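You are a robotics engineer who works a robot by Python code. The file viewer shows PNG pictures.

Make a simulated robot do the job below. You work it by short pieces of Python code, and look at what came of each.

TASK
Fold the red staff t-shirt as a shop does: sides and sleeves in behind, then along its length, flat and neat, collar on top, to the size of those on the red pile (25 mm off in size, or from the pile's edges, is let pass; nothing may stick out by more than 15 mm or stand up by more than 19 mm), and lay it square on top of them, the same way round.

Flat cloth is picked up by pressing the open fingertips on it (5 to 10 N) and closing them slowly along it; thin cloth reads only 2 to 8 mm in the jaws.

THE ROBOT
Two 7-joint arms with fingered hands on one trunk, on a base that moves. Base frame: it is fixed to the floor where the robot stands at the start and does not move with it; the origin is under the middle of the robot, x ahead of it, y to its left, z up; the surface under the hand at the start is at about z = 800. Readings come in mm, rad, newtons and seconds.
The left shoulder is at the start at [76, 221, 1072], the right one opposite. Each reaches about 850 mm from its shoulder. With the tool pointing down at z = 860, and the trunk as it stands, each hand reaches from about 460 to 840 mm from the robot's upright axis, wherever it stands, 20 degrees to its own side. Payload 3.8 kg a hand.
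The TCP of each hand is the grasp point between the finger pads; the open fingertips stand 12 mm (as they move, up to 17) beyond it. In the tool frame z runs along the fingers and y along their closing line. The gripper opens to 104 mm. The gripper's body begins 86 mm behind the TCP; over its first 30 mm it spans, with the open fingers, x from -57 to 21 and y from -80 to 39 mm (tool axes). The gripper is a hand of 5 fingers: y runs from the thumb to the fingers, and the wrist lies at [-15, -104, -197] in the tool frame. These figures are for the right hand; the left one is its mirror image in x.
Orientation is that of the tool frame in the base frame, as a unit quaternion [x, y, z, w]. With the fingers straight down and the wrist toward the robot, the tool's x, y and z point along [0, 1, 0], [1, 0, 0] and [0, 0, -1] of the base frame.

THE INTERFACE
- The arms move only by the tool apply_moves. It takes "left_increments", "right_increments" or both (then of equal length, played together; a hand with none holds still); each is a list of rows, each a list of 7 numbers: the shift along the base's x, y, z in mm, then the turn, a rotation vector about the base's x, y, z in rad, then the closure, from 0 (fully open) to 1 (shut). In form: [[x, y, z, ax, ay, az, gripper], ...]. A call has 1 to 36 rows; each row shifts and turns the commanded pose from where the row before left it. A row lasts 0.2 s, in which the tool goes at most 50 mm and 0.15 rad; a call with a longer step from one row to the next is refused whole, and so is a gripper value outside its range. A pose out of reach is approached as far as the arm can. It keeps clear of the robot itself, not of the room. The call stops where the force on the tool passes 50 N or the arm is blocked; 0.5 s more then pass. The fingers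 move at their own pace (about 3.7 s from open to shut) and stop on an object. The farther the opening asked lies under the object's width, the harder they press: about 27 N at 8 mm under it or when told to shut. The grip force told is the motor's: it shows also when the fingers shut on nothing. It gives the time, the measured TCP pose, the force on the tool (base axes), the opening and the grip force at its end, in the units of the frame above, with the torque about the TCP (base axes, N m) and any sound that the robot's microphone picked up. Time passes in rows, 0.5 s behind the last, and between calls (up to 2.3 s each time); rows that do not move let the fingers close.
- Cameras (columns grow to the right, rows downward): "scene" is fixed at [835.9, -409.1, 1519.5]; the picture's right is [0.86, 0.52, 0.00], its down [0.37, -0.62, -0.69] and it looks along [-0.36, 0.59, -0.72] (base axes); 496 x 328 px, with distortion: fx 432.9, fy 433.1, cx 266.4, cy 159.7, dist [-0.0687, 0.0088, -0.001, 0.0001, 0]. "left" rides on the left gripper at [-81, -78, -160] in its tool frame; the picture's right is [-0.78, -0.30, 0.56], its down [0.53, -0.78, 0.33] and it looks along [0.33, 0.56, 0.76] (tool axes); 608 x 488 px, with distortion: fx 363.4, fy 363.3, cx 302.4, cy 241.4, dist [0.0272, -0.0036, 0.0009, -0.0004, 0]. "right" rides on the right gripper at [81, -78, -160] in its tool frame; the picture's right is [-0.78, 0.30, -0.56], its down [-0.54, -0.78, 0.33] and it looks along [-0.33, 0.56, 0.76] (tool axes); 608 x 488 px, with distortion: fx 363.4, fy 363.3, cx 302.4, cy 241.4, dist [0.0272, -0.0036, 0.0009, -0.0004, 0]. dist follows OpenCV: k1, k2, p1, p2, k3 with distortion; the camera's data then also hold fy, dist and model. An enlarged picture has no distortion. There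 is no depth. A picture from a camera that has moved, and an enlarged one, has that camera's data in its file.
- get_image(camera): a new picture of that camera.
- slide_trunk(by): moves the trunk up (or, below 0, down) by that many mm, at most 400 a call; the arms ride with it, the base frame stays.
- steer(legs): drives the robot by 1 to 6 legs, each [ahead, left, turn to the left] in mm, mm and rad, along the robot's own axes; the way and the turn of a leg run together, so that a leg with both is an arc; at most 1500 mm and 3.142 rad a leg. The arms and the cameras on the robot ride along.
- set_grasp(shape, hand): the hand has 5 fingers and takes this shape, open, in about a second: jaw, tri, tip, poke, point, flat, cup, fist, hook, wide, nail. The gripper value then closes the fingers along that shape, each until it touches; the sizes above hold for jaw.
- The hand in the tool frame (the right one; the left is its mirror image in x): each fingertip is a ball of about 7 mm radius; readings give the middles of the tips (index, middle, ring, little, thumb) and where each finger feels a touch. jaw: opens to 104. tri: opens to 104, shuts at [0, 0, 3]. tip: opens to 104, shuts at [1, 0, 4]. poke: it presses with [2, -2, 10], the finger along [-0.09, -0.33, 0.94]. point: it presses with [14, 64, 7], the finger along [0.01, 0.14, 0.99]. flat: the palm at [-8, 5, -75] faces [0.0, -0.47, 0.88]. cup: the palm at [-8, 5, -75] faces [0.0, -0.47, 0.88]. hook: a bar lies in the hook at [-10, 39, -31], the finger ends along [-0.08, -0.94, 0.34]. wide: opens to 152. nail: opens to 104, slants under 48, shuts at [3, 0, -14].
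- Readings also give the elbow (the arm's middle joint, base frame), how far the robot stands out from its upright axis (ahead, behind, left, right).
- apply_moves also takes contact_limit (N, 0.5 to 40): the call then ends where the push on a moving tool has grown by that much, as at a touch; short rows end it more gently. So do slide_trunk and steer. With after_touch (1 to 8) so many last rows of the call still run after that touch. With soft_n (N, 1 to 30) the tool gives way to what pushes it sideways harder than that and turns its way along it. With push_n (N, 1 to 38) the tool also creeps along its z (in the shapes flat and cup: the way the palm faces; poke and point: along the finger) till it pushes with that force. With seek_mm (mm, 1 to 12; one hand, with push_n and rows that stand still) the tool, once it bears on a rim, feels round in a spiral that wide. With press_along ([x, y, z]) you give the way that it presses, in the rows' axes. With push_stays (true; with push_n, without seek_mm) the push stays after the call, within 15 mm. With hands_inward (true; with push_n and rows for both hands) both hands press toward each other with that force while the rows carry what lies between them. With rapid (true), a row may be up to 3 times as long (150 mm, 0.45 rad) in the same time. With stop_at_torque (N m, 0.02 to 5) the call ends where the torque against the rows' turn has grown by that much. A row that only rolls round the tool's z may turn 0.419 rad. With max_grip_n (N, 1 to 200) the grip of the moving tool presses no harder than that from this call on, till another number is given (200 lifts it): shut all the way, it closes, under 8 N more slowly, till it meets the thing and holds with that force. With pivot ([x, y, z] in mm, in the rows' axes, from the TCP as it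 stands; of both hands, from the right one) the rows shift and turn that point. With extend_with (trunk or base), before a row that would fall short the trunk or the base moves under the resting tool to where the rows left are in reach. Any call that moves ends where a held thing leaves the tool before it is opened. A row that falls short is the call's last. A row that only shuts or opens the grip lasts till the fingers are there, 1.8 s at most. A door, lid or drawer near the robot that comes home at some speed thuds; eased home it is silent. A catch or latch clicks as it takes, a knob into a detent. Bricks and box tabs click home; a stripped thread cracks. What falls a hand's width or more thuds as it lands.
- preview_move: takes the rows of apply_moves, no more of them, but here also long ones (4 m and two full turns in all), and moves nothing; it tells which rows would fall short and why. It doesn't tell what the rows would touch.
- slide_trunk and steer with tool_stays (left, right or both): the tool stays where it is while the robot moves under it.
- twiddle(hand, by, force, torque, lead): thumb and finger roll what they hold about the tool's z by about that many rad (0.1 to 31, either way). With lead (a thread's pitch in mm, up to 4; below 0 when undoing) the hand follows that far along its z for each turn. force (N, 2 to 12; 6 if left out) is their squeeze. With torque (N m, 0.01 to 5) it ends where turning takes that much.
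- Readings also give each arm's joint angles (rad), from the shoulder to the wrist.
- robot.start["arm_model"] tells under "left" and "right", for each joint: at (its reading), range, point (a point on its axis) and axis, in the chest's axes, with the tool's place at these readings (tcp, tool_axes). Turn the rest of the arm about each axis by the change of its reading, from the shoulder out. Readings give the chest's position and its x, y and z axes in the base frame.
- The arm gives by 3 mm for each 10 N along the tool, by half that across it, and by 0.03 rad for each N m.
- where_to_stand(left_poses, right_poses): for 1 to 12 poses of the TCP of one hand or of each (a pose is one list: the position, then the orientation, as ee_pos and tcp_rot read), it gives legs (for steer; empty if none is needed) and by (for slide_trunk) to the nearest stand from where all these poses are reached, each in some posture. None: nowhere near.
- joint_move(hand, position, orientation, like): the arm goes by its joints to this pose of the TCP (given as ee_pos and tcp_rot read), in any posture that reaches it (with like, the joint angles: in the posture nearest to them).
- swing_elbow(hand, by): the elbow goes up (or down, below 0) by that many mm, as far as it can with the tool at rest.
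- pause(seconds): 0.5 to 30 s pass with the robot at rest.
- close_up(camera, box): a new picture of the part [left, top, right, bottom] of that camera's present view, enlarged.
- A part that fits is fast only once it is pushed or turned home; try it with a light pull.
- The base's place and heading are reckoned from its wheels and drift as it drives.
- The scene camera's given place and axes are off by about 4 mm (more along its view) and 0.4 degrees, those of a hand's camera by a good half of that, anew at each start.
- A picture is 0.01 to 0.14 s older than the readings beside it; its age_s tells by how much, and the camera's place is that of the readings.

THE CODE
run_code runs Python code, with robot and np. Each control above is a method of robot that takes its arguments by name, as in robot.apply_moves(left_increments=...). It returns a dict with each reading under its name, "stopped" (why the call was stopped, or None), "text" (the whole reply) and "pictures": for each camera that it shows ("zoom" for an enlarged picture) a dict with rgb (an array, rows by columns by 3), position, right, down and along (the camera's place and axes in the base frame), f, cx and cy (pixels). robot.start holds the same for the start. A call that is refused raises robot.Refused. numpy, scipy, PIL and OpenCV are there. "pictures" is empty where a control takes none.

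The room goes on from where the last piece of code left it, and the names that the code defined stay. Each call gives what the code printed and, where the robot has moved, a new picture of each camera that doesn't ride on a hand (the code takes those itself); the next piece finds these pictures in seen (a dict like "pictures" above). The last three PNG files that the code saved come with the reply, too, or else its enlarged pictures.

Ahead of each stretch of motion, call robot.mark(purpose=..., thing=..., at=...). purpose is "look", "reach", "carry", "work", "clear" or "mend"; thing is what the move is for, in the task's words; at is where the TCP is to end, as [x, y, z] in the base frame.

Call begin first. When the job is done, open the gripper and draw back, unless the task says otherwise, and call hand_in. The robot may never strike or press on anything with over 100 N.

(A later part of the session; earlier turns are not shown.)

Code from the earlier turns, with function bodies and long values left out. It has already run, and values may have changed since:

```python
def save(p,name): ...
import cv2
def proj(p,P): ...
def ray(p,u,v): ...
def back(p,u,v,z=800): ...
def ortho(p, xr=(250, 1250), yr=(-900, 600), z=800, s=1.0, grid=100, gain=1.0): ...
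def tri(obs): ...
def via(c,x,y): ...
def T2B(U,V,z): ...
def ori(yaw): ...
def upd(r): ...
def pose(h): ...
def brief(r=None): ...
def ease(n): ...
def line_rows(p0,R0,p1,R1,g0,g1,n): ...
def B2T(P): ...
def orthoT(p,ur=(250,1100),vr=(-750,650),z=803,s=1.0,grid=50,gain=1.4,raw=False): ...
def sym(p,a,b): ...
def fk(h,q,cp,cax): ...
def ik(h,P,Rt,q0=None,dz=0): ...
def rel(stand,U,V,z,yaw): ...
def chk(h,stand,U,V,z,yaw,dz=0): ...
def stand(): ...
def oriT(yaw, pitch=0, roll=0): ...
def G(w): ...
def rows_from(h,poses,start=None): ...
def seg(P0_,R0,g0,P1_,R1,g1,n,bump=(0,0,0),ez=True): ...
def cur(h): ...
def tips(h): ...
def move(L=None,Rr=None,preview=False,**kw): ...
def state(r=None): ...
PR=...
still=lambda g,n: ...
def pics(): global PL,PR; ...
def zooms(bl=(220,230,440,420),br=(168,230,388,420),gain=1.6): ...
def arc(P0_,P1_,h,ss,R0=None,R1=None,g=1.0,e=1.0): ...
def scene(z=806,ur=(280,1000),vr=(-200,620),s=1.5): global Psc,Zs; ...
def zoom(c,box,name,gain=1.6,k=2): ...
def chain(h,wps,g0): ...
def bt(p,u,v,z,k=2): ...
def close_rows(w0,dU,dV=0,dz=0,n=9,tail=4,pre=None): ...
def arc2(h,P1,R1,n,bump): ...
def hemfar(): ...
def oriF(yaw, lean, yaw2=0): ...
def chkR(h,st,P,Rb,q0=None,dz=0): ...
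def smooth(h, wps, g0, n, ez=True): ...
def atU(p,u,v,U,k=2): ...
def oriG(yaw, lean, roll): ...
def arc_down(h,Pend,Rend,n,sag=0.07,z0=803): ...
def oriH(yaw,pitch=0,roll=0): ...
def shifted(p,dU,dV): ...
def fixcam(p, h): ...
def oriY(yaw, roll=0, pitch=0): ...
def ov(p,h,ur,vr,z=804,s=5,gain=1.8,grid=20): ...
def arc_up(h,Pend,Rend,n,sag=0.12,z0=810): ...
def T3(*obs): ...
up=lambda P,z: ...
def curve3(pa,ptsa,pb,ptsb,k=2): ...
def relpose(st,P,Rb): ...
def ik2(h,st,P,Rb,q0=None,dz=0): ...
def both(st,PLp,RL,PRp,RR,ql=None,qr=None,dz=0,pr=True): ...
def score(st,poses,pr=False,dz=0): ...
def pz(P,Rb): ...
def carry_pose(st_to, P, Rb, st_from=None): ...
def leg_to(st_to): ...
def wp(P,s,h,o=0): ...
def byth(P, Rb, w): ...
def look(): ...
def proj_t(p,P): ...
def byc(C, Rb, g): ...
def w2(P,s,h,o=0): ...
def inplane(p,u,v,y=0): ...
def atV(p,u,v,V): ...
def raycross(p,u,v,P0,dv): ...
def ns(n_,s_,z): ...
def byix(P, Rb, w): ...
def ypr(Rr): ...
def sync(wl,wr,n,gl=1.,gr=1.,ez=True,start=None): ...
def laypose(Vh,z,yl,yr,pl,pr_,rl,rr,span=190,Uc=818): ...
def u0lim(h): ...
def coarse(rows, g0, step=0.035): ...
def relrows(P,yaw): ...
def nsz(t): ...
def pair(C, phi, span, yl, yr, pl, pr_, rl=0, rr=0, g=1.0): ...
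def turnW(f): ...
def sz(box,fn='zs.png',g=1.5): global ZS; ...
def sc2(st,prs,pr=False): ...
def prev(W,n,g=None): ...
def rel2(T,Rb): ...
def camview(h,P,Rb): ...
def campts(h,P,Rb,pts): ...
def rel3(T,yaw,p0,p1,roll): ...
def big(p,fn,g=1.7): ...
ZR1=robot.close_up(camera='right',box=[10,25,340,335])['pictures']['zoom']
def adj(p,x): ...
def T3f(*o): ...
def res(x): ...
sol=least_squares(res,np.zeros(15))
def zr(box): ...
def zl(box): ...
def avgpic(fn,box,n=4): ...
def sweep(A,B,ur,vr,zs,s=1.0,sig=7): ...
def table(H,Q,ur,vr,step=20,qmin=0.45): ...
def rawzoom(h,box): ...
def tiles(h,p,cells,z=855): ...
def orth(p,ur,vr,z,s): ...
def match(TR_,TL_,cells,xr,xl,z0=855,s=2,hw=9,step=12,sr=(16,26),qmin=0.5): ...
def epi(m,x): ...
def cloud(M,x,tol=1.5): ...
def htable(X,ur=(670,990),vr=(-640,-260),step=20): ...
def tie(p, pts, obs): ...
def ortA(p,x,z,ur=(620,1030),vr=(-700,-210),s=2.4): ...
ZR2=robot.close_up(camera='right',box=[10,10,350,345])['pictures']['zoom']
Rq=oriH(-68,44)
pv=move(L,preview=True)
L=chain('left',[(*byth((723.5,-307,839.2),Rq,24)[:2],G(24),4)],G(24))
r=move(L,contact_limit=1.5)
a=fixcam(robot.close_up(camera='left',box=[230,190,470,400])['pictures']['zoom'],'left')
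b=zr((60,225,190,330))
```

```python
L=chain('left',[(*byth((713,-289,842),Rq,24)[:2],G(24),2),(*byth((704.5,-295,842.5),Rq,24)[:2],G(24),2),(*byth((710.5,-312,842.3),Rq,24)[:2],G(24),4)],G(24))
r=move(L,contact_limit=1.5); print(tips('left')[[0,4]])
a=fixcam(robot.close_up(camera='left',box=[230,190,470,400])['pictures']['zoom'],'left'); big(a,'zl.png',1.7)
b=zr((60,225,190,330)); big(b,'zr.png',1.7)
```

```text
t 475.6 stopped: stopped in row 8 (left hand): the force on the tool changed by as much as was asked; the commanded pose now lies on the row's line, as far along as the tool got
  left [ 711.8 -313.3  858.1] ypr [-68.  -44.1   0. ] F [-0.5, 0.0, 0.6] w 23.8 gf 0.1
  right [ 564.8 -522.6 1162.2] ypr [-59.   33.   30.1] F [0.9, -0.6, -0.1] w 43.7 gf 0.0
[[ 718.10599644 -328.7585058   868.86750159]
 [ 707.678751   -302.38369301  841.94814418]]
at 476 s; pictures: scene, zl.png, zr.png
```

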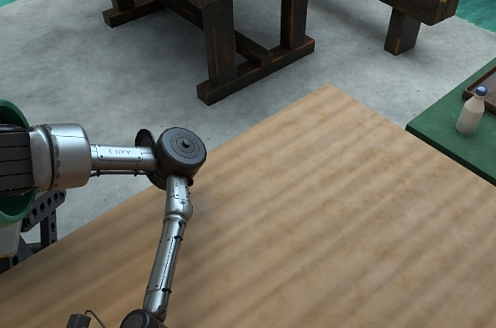

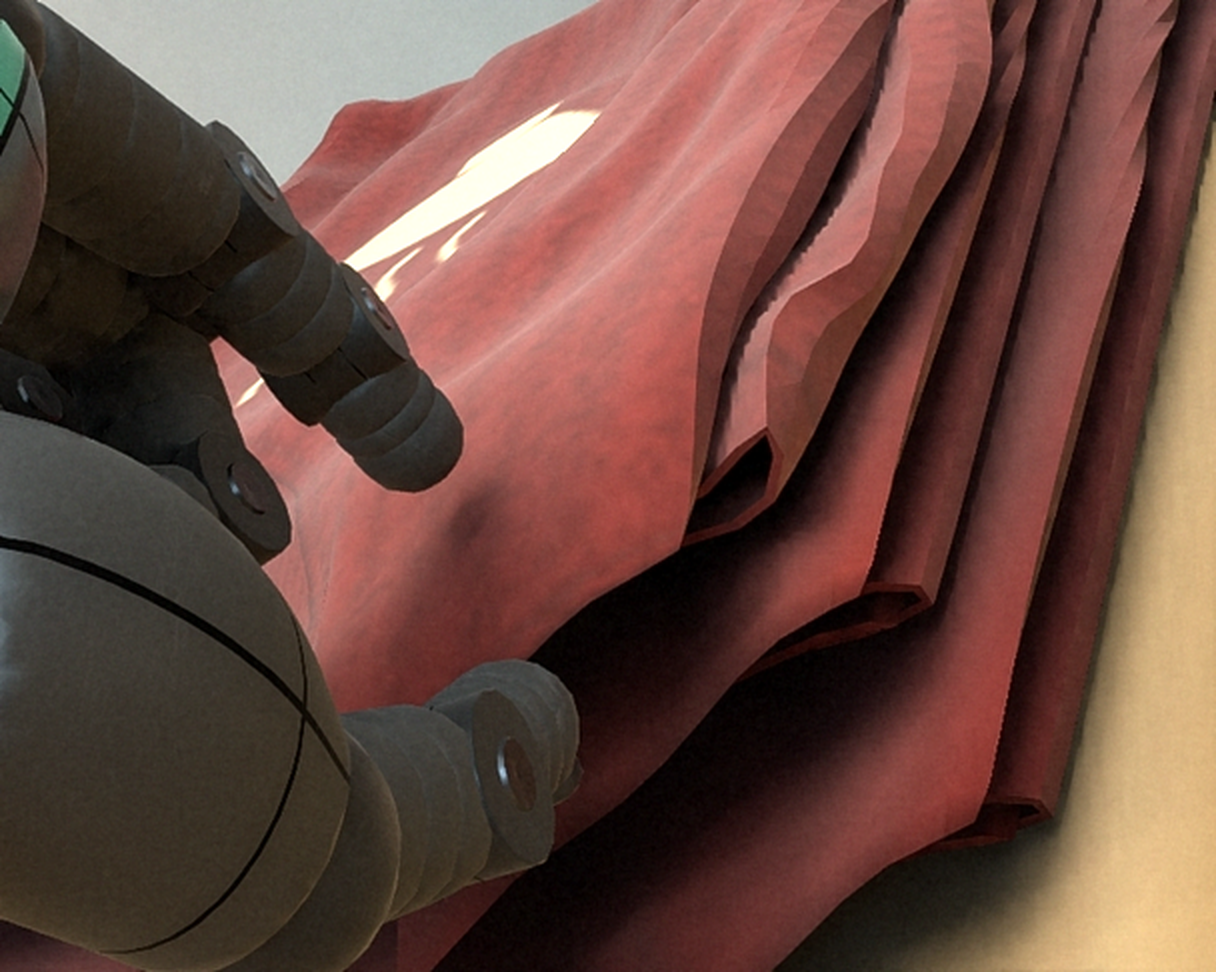

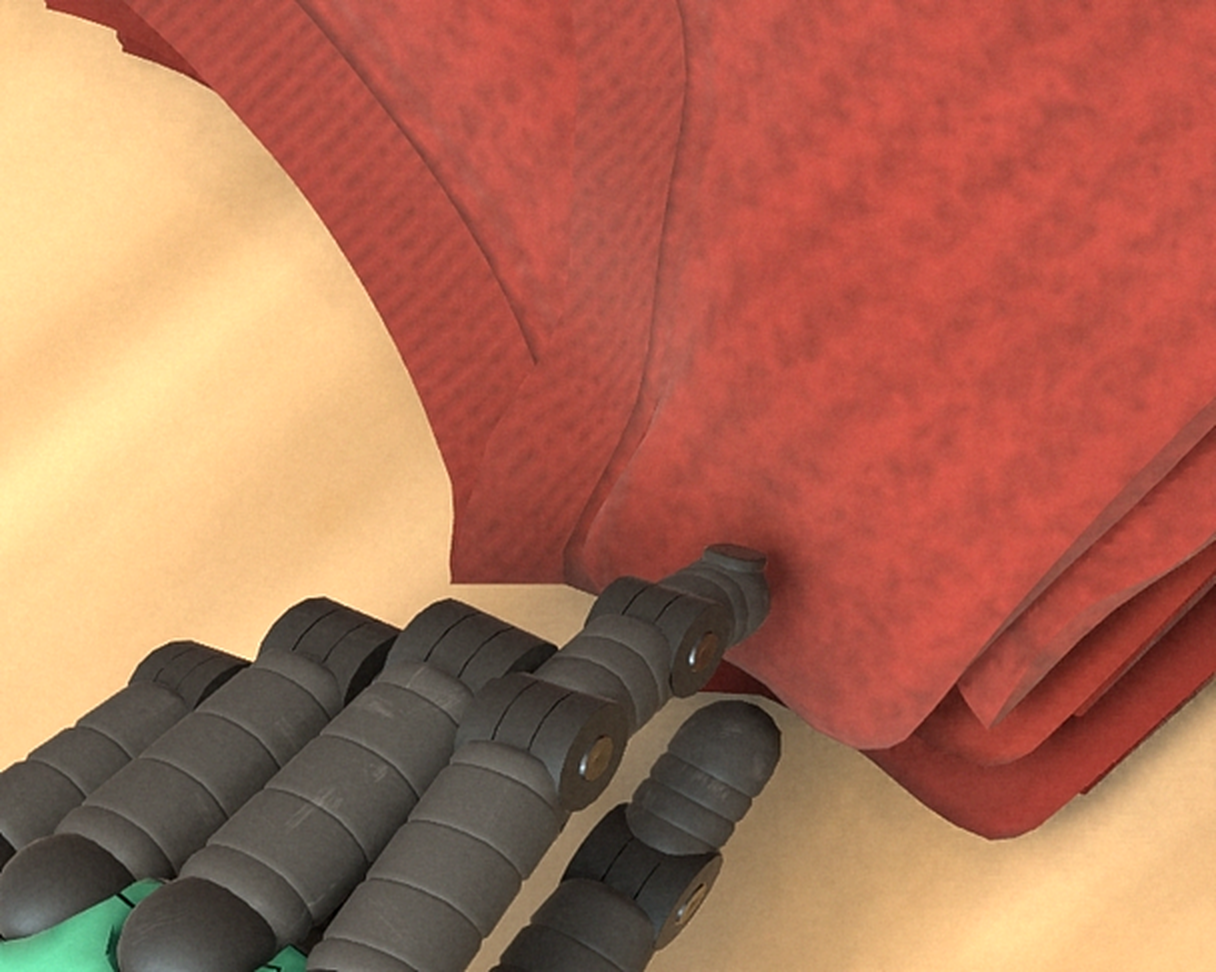

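```python
T_=np.array([707.3,-301.4,842.6]); Rq2=oriH(-68,17)
L=chain('left',[(*byth(T_,Rq2,24)[:2],G(24),5)],G(24))
print(move(L,preview=True)); r=move(L); print(tips('left')[[0,4]])
a=fixcam(robot.close_up(camera='left',box=[230,190,470,400])['pictures']['zoom'],'left'); big(a,'zl.png',1.7)
b=zr((60,225,190,330)); big(b,'zr.png',1.7)
```

```text
every row is in reach
t 477.3 stopped: None
  left [ 714.  -318.2  851.2] ypr [-68.1 -17.    0.1] F [-0.6, 0.2, 1.2] w 23.9 gf 0.0
  right [ 564.7 -522.3 1162.3] ypr [-59.   33.   30.1] F [1.1, -0.4, -0.1] w 43.7 gf 0.1
[[ 721.52132823 -336.55326952  853.18709407]
 [ 707.71865003 -301.68517726  842.10953944]]
at 477 s; pictures: scene, zl.png, zr.png
```

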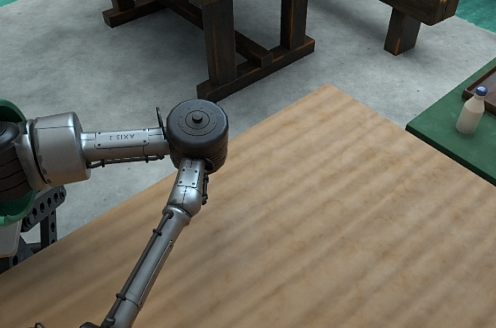

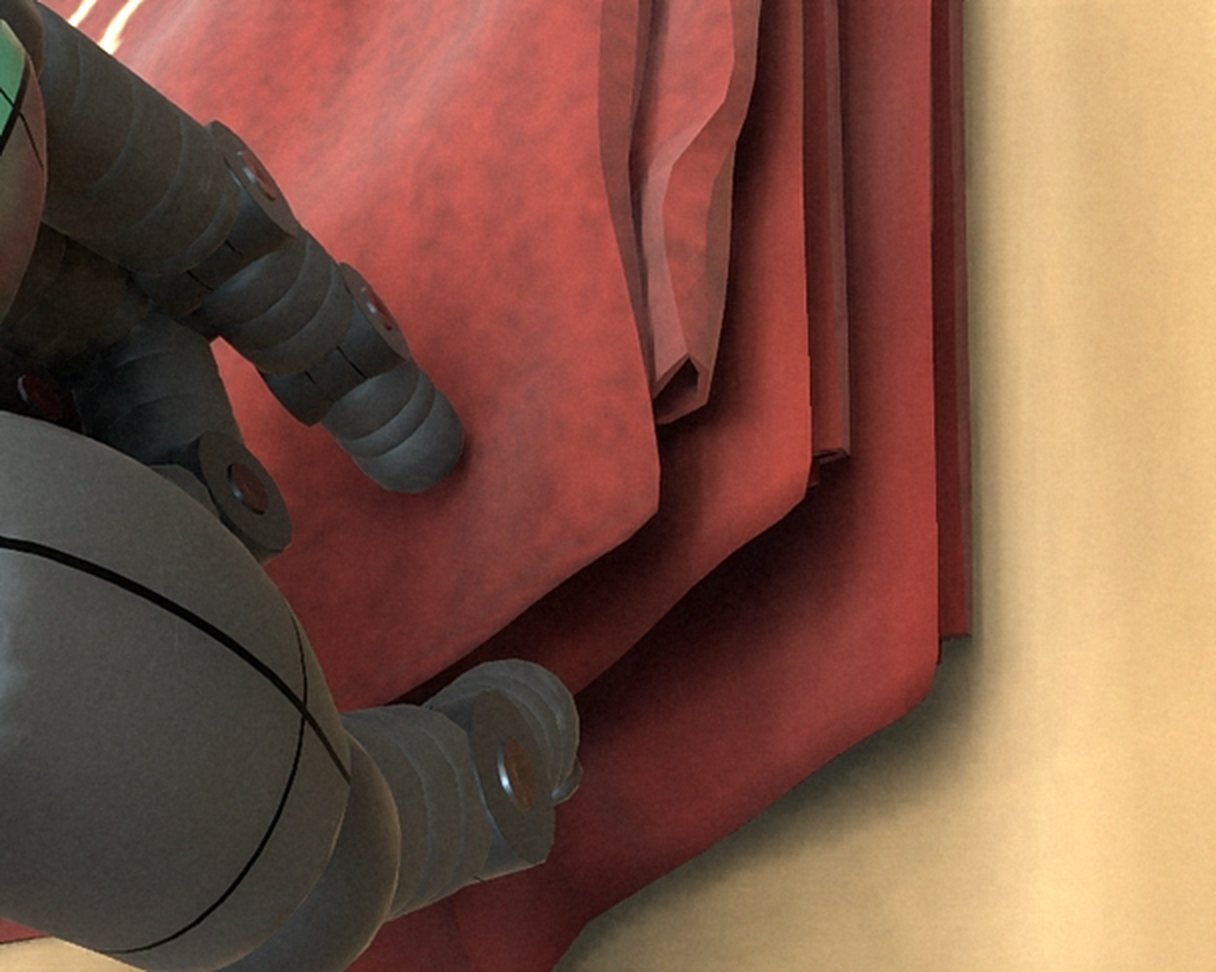

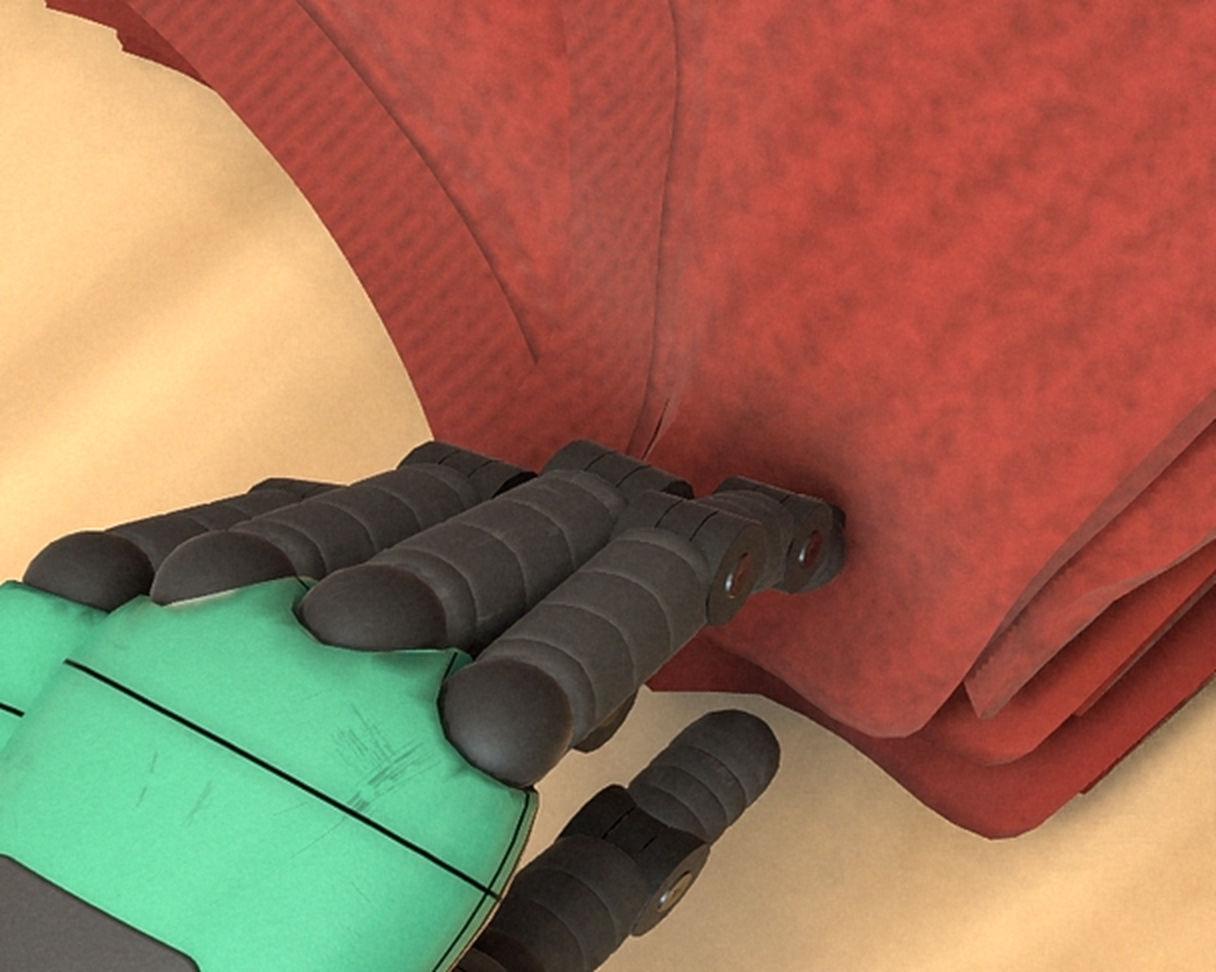

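```python
ZRa=robot.close_up(camera='right',box=[10,10,350,345])['pictures']['zoom']
P,Rb=cur('left')
L=chain('left',[(P+[-12,0,0],Rb,G(24),5)],G(24))
r=move(L); print(tips('left')[[0,4]])
a=fixcam(robot.close_up(camera='left',box=[230,190,470,400])['pictures']['zoom'],'left'); big(a,'zl.png',1.7)
ZRb=robot.close_up(camera='right',box=[10,10,350,345])['pictures']['zoom']
def flow(p0,p1,pts,z=858,hw=12,sr=26,s=2):
    out=[]
    for (u,v) in pts:
        A,_=orth(adj(fixcam(p0,'right'),sol.x[:6]),(u-hw,u+hw),(v-hw,v+hw),z,s); B,_=orth(adj(fixcam(p1,'right'),sol.x[:6]),(u-hw-sr,u+hw+sr),(v-hw-sr,v+hw+sr),z,s)
        C=cv2.matchTemplate(B,A,cv2.TM_CCOEFF_NORMED); y,x=np.unravel_index(C.argmax(),C.shape); out.append(((u,v),(-(y/s-sr),-(x/s-sr)),round(float(C.max()),2)))
    return out
for o in flow(ZRa,ZRb,[(u,v) for v in(-350,-440,-520,-610) for u in(730,830,900,945)]): print(o)
ortA(ZRb,sol.x[:6],845).save('o.png')
```

```text
t 478.6 stopped: None
  left [ 701.7 -318.3  850.7] ypr [-68.1 -17.    0.1] F [-0.2, 0.1, 0.7] w 27.2 gf 0.1
  right [ 564.8 -522.4 1162.2] ypr [-59.   33.   30.1] F [1.0, -0.3, 0.1] w 43.7 gf 0.1
[[ 708.7126368  -334.94316669  853.29957784]
 [ 695.38206731 -301.77859343  841.60953944]]
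((730, -350), (np.float64(7.5), np.float64(15.0)), 0.57)
((830, -350), (np.float64(-1.5), np.float64(1.0)), 0.55)
((900, -350), (np.float64(-1.0), np.float64(0.5)), 0.85)
((945, -350), (np.float64(-1.5), np.float64(-0.0)), 0.86)
((730, -440), (np.float64(-2.0), np.float64(-1.0)), 0.82)
((830, -440), (np.float64(-0.5), np.float64(-0.0)), 0.89)
((900, -440), (np.float64(-0.5), np.float64(0.5)), 0.89)
((945, -440), (np.float64(-1.0), np.float64(0.5)), 0.91)
((730, -520), (np.float64(-0.5), np.float64(-0.5)), 0.9)
((830, -520), (np.float64(-3.0), np.float64(4.5)), 0.24)
((900, -520), (np.float64(-0.5), np.float64(-0.0)), 0.87)
((945, -520), (np.float64(-0.5), np.float64(-0.0)), 0.83)
((730, -610), (np.float64(-0.0), np.float64(-0.0)), 0.87)
((830, -610), (np.float64(-0.0), np.float64(-0.0)), 0.91)
((900, -610), (np.float64(-0.0), np.float64(-0.0)), 0.89)
((945, -610), (np.float64(-0.0), np.float64(-0.0)), 0.87)
at 479 s; pictures: scene, zl.png, o.png
```

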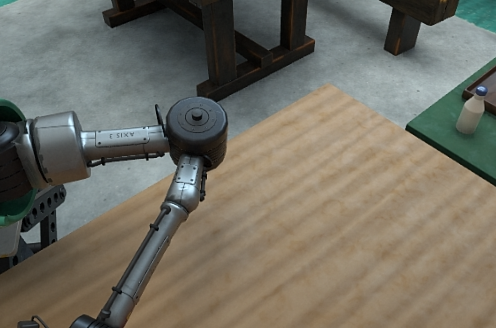

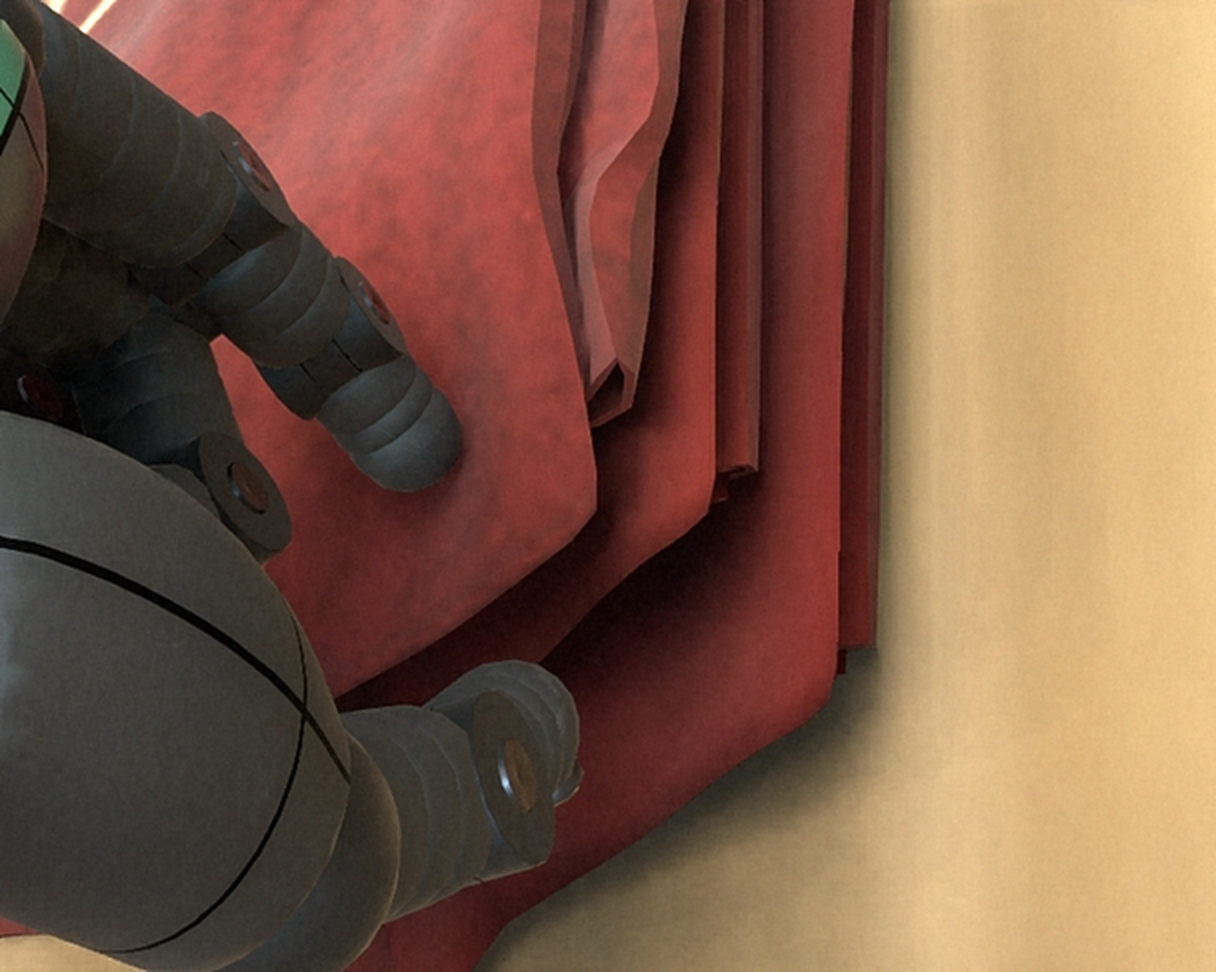

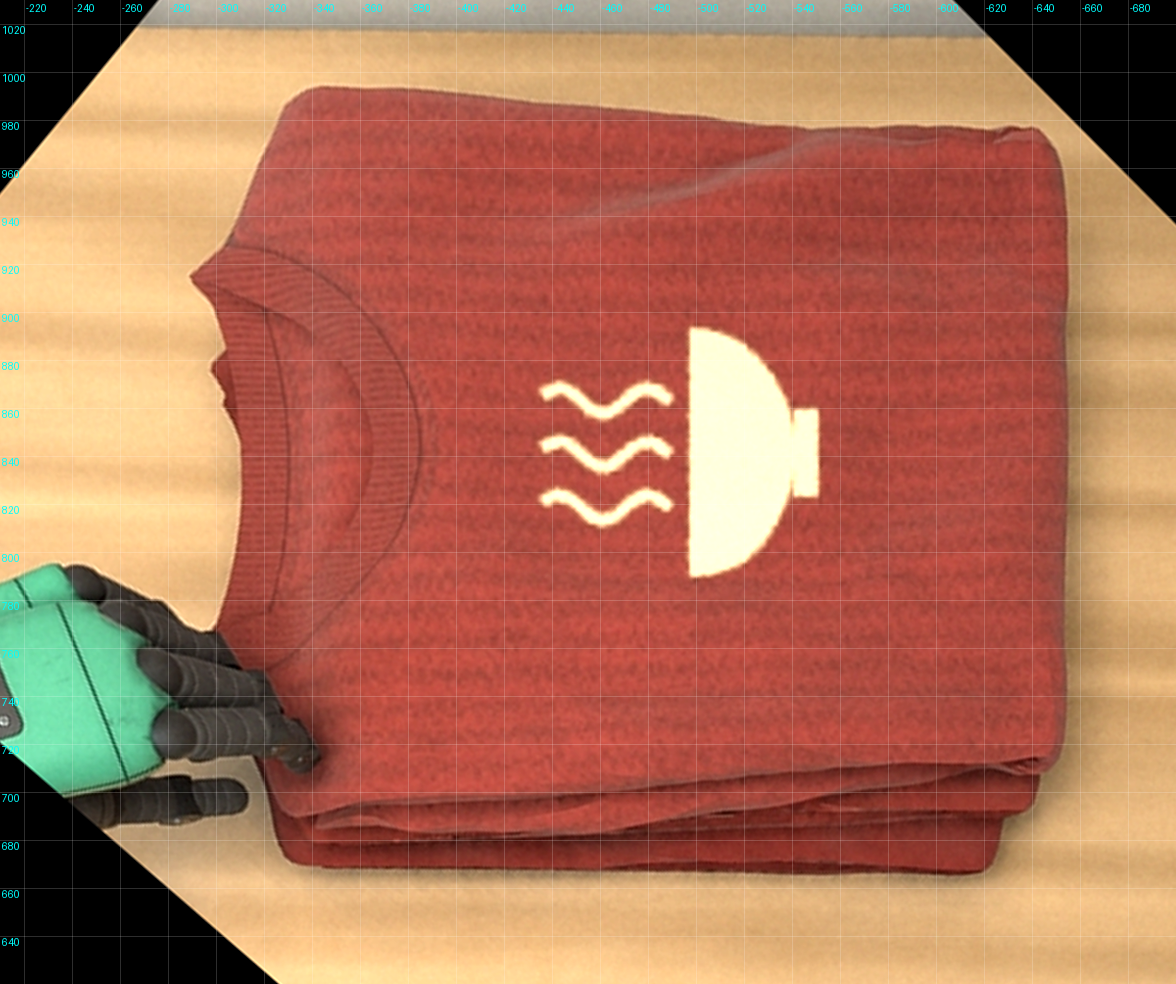

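```python
robot.mark(purpose='mend',thing='collar of the folded red staff t-shirt',at=[float(v) for v in T2B(759,-291,845)])
Rq=oriH(-76,36)
L=smooth('left',[byth((697,-295,850),oriH(-69,26),24),byth((725,-272,848),oriH(-73,34),24),byth((753,-266,835),Rq,24)],G(24),9)
pv=move(L,preview=True); print(pv)
if pv.startswith('every'):
    r=move(L); print(tips('left')[[0,4]])
    a=fixcam(robot.close_up(camera='left',box=[230,190,470,400])['pictures']['zoom'],'left'); big(a,'zl.png',1.7)
    b=zr((60,225,190,330)); big(b,'zr.png',1.7)
    print([proj_t(b,t)*2 for t in tips('left')[[0,4]]],[proj_t(a,t)*2 for t in tips('left')[[0,4]]])
```

```text
every row is in reach
t 481.0 stopped: None
  left [ 756.7 -279.5  849.1] ypr [-76.  -35.8   0.1] F [-0.7, 0.3, 0.6] w 23.2 gf 0.1
  right [ 564.8 -522.4 1162.3] ypr [-59.   33.   30.1] F [1.1, -0.4, -0.2] w 43.7 gf 0.1
[[ 760.86276782 -296.96822833  856.85915169]
 [ 753.66127497 -265.98363968  834.80186794]]
[array([440., 550.]), array([412., 704.])] [array([420., 450.]), array([518., 752.])]
at 481 s; pictures: scene, zl.png, zr.png
```

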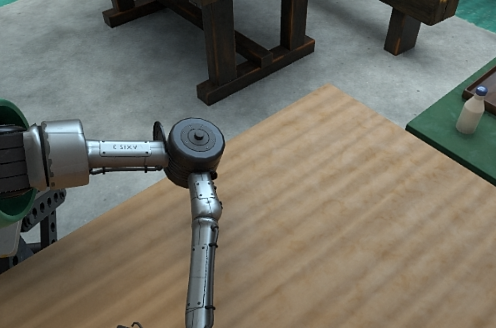

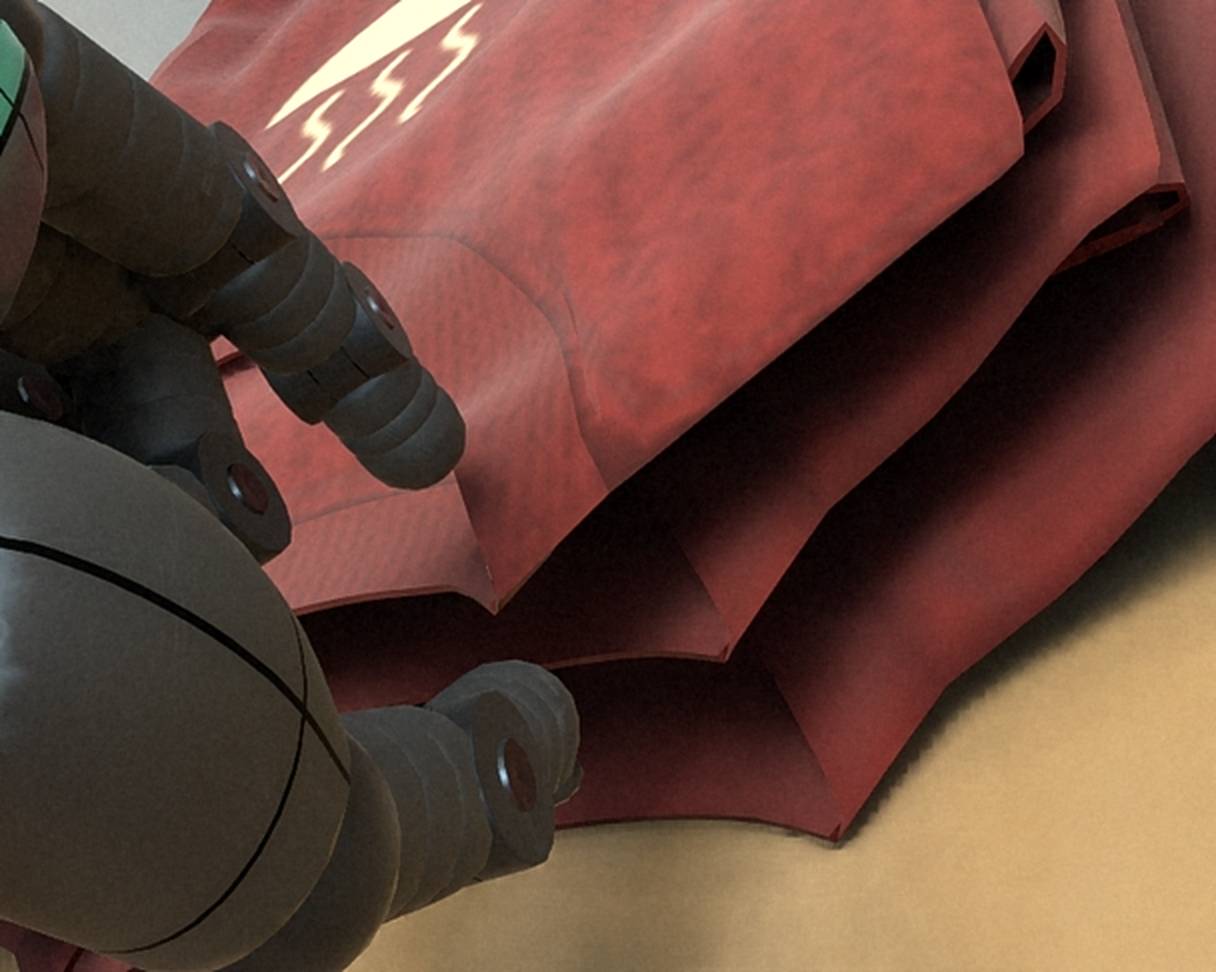

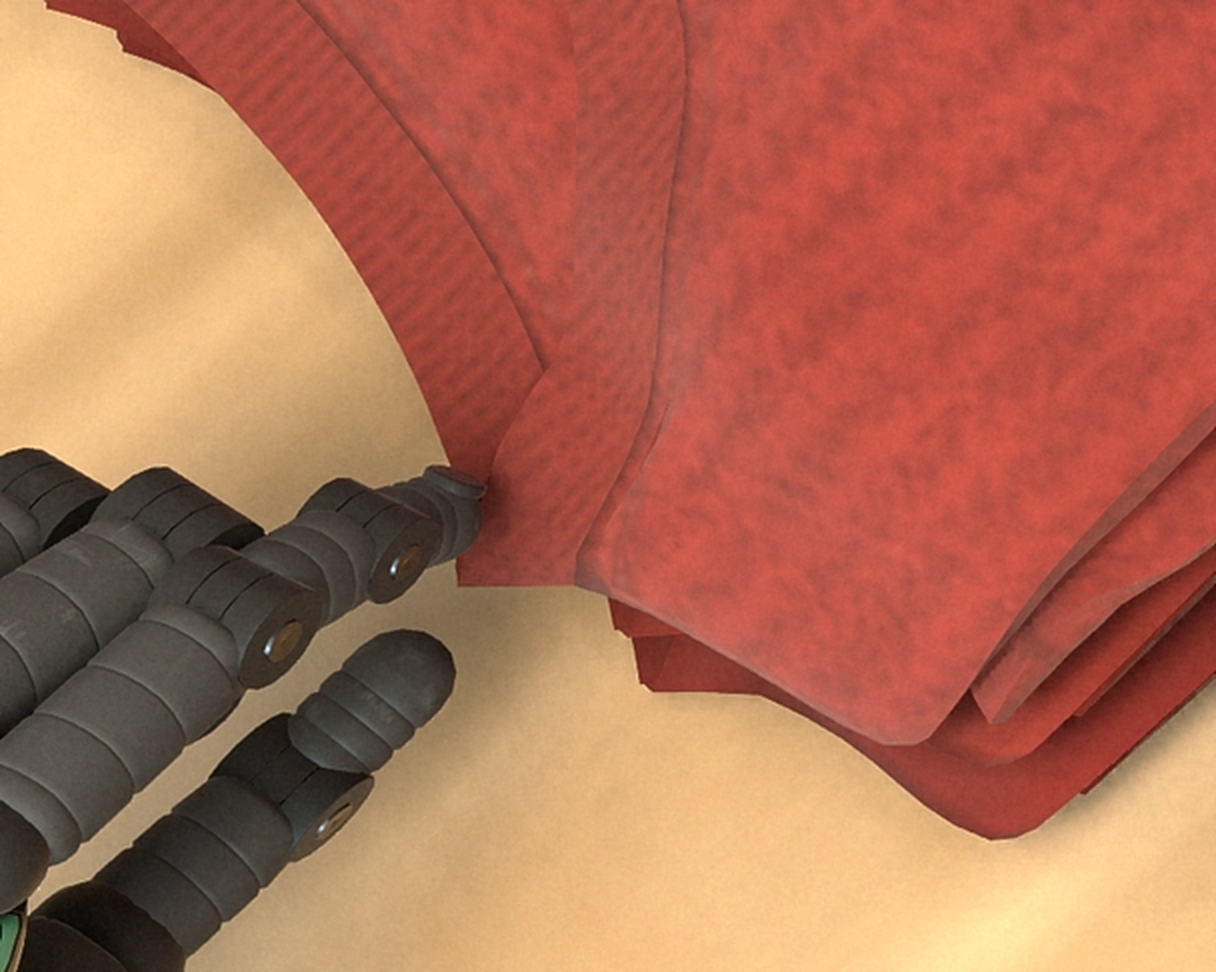

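```python
b2=tie(b,tips('left')[[0,4]],[(445/2,512/2),(411/2,674/2)]); a2_=tie(a,tips('left')[[0,4]],[(410/2,435/2),(520/2,722/2)])
for aa in(a,a2_):
  for nm,r_,l_ in [('tip',(458,585),(496,613)),('seam',(576,585),(607,493)),('pile tip',(616,628),(727,660)),('pile1 tip',(641,684),(839,841)),('my shoulder',(895,745),(1023,153))]:
    X_,e=T3f((b2,r_[0]/2,r_[1]/2),(aa,l_[0]/2,l_[1]/2)); print(nm,np.round(X_,1),np.round(e[0],1))
```

```text
shift [-4.   3.5  0.4]
shift [ 0.4  1.6 -1.9]
tip [ 757.3 -283.3  840.5] 0.2
seam [ 744.4 -297.8  840.5] 0.3
pile tip [ 741.  -288.3  819.5] 0.3
pile1 tip [ 737.  -276.1  800.6] 0.2
my shoulder [ 689.3 -322.6  844.4] 0.4
tip [ 758.1 -282.1  838.3] 0.2
seam [ 745.1 -296.7  838.2] 0.3
pile tip [ 741.8 -287.1  817.2] 0.2
pile1 tip [ 737.8 -274.9  798.2] 0.2
my shoulder [ 689.8 -321.6  842.1] 0.3
at 481 s; pictures: none, as the robot has not moved
```

```python
L=chain('left',[(*byth((756,-279,829.5),Rq,23)[:2],G(24),3),(*byth((757,-284.5,832),Rq,23)[:2],G(24),2),(*byth((757.5,-286,837),Rq,23)[:2],G(24),2)],G(24))
r=move(L,contact_limit=2.0); print(tips('left')[[0,4]])
a=fixcam(robot.close_up(camera='left',box=[230,190,470,400])['pictures']['zoom'],'left'); big(a,'zl.png',1.7)
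b=zr((60,225,190,330)); big(b,'zr.png',1.7)
```

```text
t 482.4 stopped: stopped in row 5 (left hand): the force on the tool changed by as much as was asked; the commanded pose now lies on the row's line, as far along as the tool got
  left [ 758.1 -291.2  842.6] ypr [-76.  -35.8   0.1] F [-0.5, 0.5, 0.3] w 22.7 gf 0.1
  right [ 564.9 -522.5 1162.2] ypr [-59.   33.   30.1] F [0.9, -0.3, -0.1] w 43.7 gf 0.0
  | left_touch: [-, -, -, -, [-1.1, -13.4, 7.5]]
[[ 762.23231228 -308.69530589  850.35915169]
 [ 755.03081944 -277.71071723  828.30186794]]
at 482 s; pictures: scene, zl.png, zr.png
```

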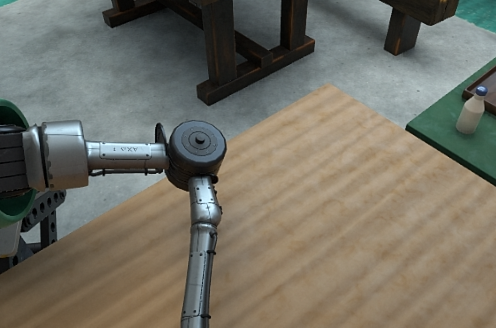

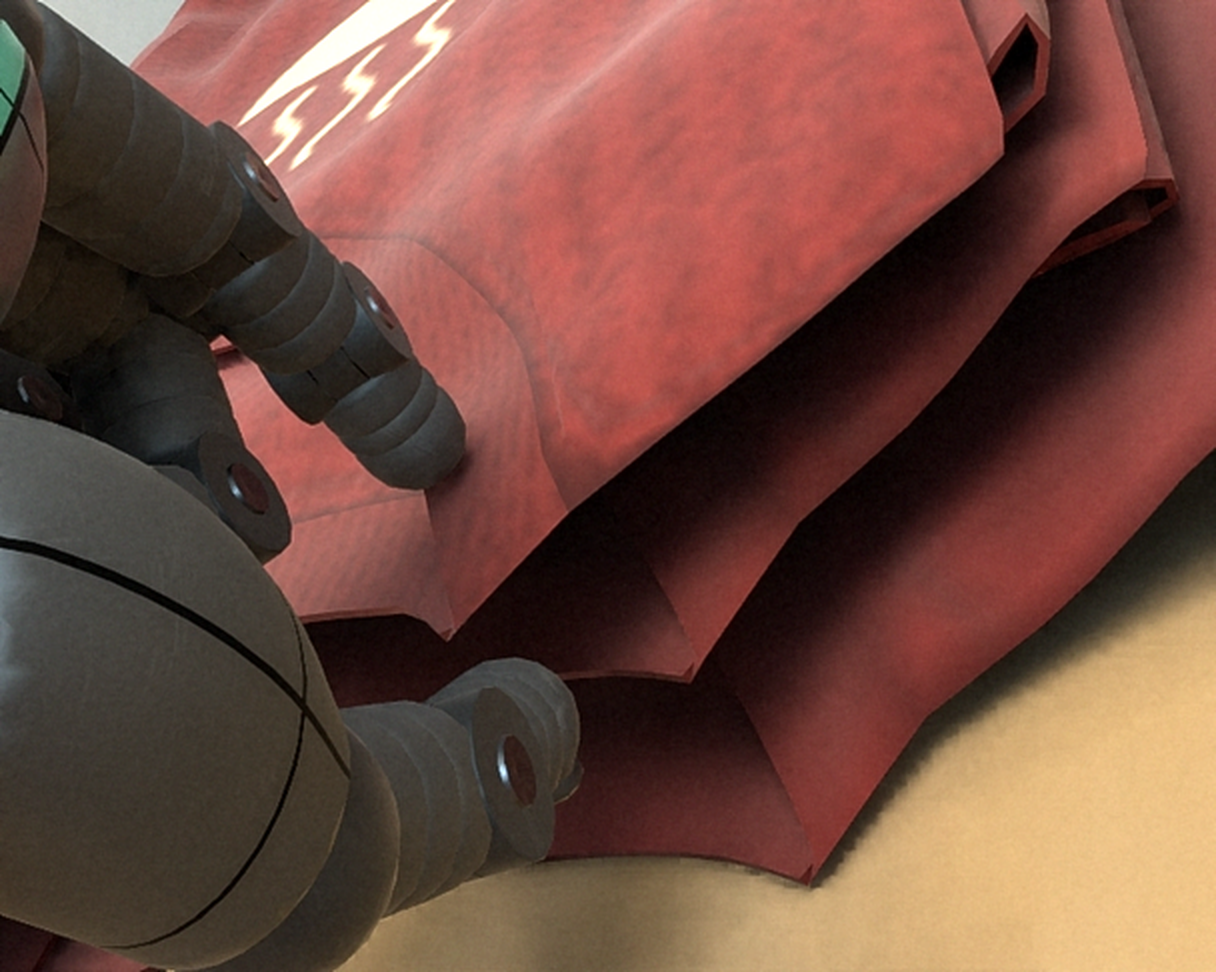

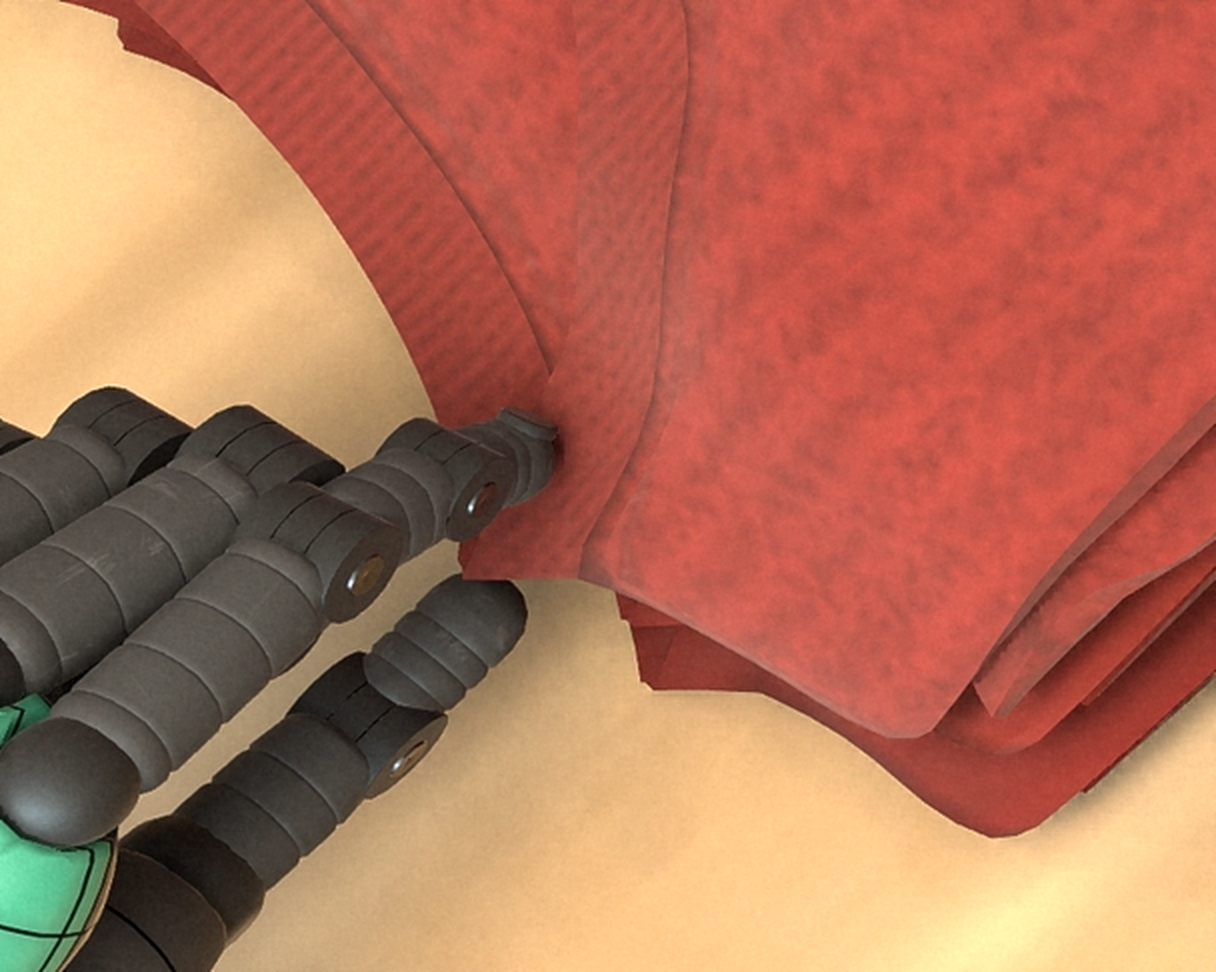

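```python
Rq=oriH(-76,30)
L=[(*byth(p,oriH(-76,pt),23)[:2],G(24)) for p,pt in [((755,-276.8,831.5),35),((755.3,-277.8,834.5),33),((756,-280.5,837),31),((756.7,-284,838.5),30),((757.3,-287,839.5),30)]]
r=move(L,contact_limit=2.0); print(tips('left')[[0,4]])
a=fixcam(robot.close_up(camera='left',box=[250,220,420,380])['pictures']['zoom'],'left'); big(a,'zl.png',1.7)
b=zr((60,225,190,330)); big(b,'zr.png',1.7)
```

```text
t 484.0 stopped: stopped in row 5 (left hand): the force on the tool changed by as much as was asked; the commanded pose now lies on the row's line, as far along as the tool got
  left [ 760.4 -297.6  848.9] ypr [-76.1 -30.4  -0.2] F [-0.4, 0.1, 0.4] w 22.0 gf 0.0
  right [ 564.8 -522.4 1162.6] ypr [-59.   33.   30.1] F [0.6, -0.4, -0.2] w 43.7 gf 0.0
[[ 764.65716861 -315.73684789  854.93883405]
 [ 757.03887843 -282.86726578  835.96563646]]
at 484 s; pictures: scene, zl.png, zr.png
```

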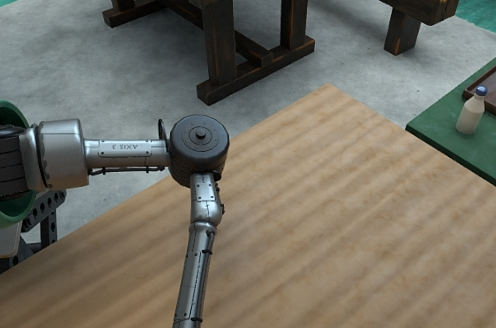

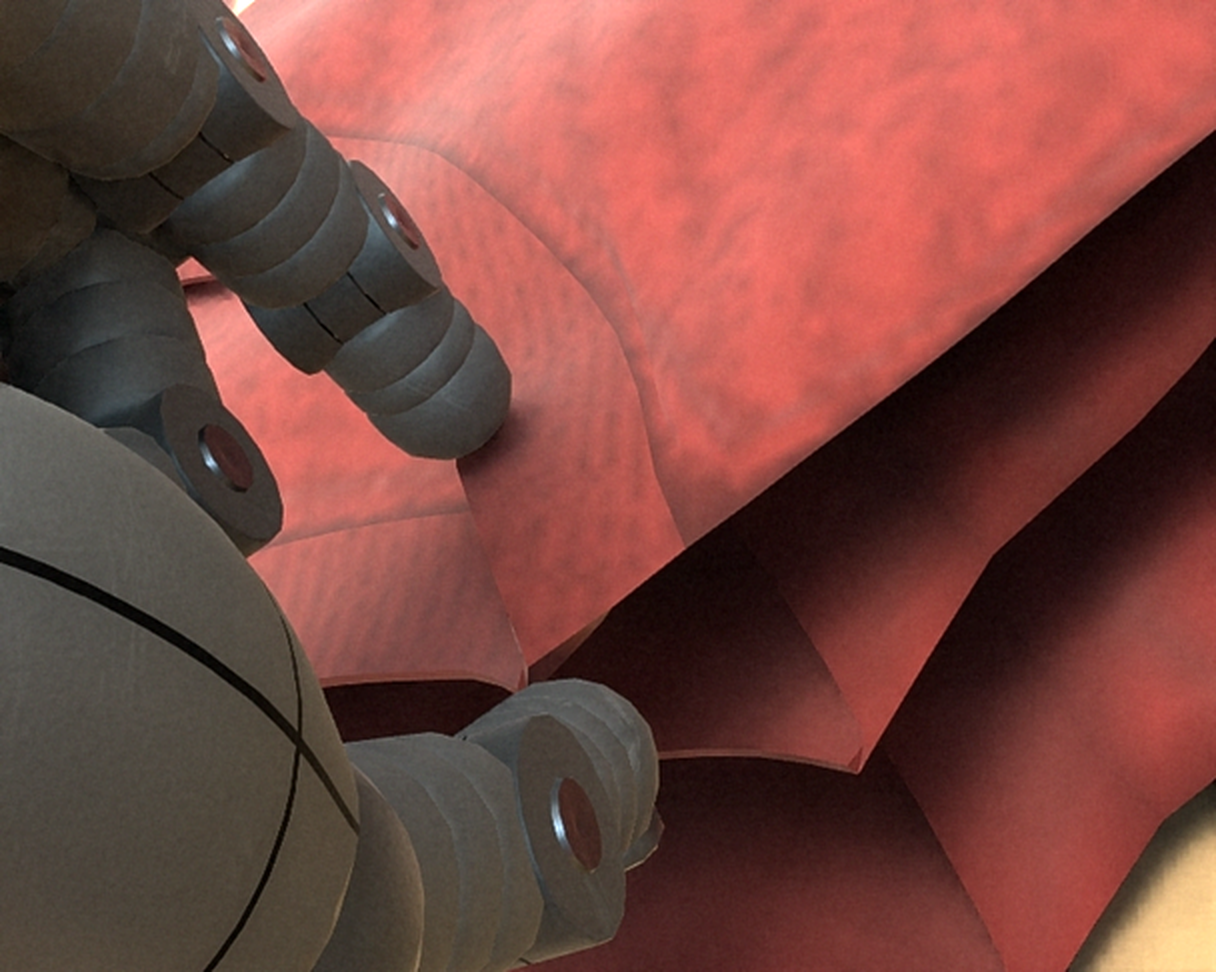

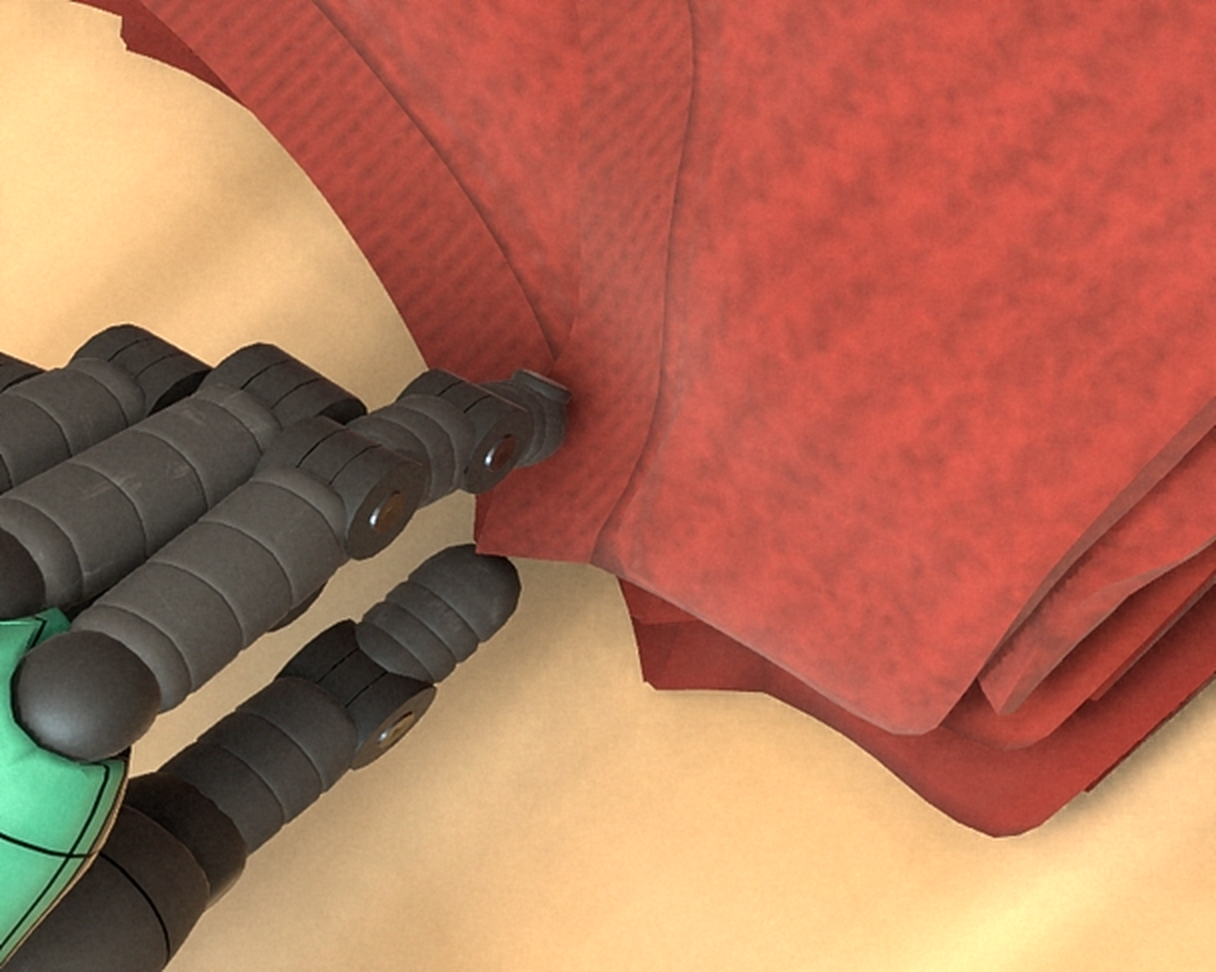

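```python
steps=[((757,-282.8,840),26,23),((757.5,-285,843.5),20,19),((758.3,-288.5,845),18,14),((759,-291,845.5),20,9),((759,-291,846),22,4),((759,-291,846.5),24,0)]
L=[byth(p,oriH(-76,pt),w) for p,pt,w in steps]; L+=[L[-1]]*2
r=move(L,max_grip_n=8); print(tips('left')[[0,4]])
a=fixcam(robot.close_up(camera='left',box=[250,220,420,380])['pictures']['zoom'],'left'); big(a,'zl.png',1.7)
b=zr((60,225,190,330)); big(b,'zr.png',1.7)
```

```text
t 486.8 stopped: None
  left [ 760.2 -296.1  851.9] ypr [-75.7 -23.9  -0.2] F [-0.5, -1.0, 1.6] w 7.6 gf 8.4
  right [ 564.8 -522.5 1162.2] ypr [-59.   33.   30.1] F [0.8, -0.4, -0.2] w 43.7 gf 0.0
[[ 760.74483937 -304.22275413  852.38316037]
 [ 758.76433136 -289.12289589  846.76872637]]
at 487 s; pictures: scene, zl.png, zr.png
```

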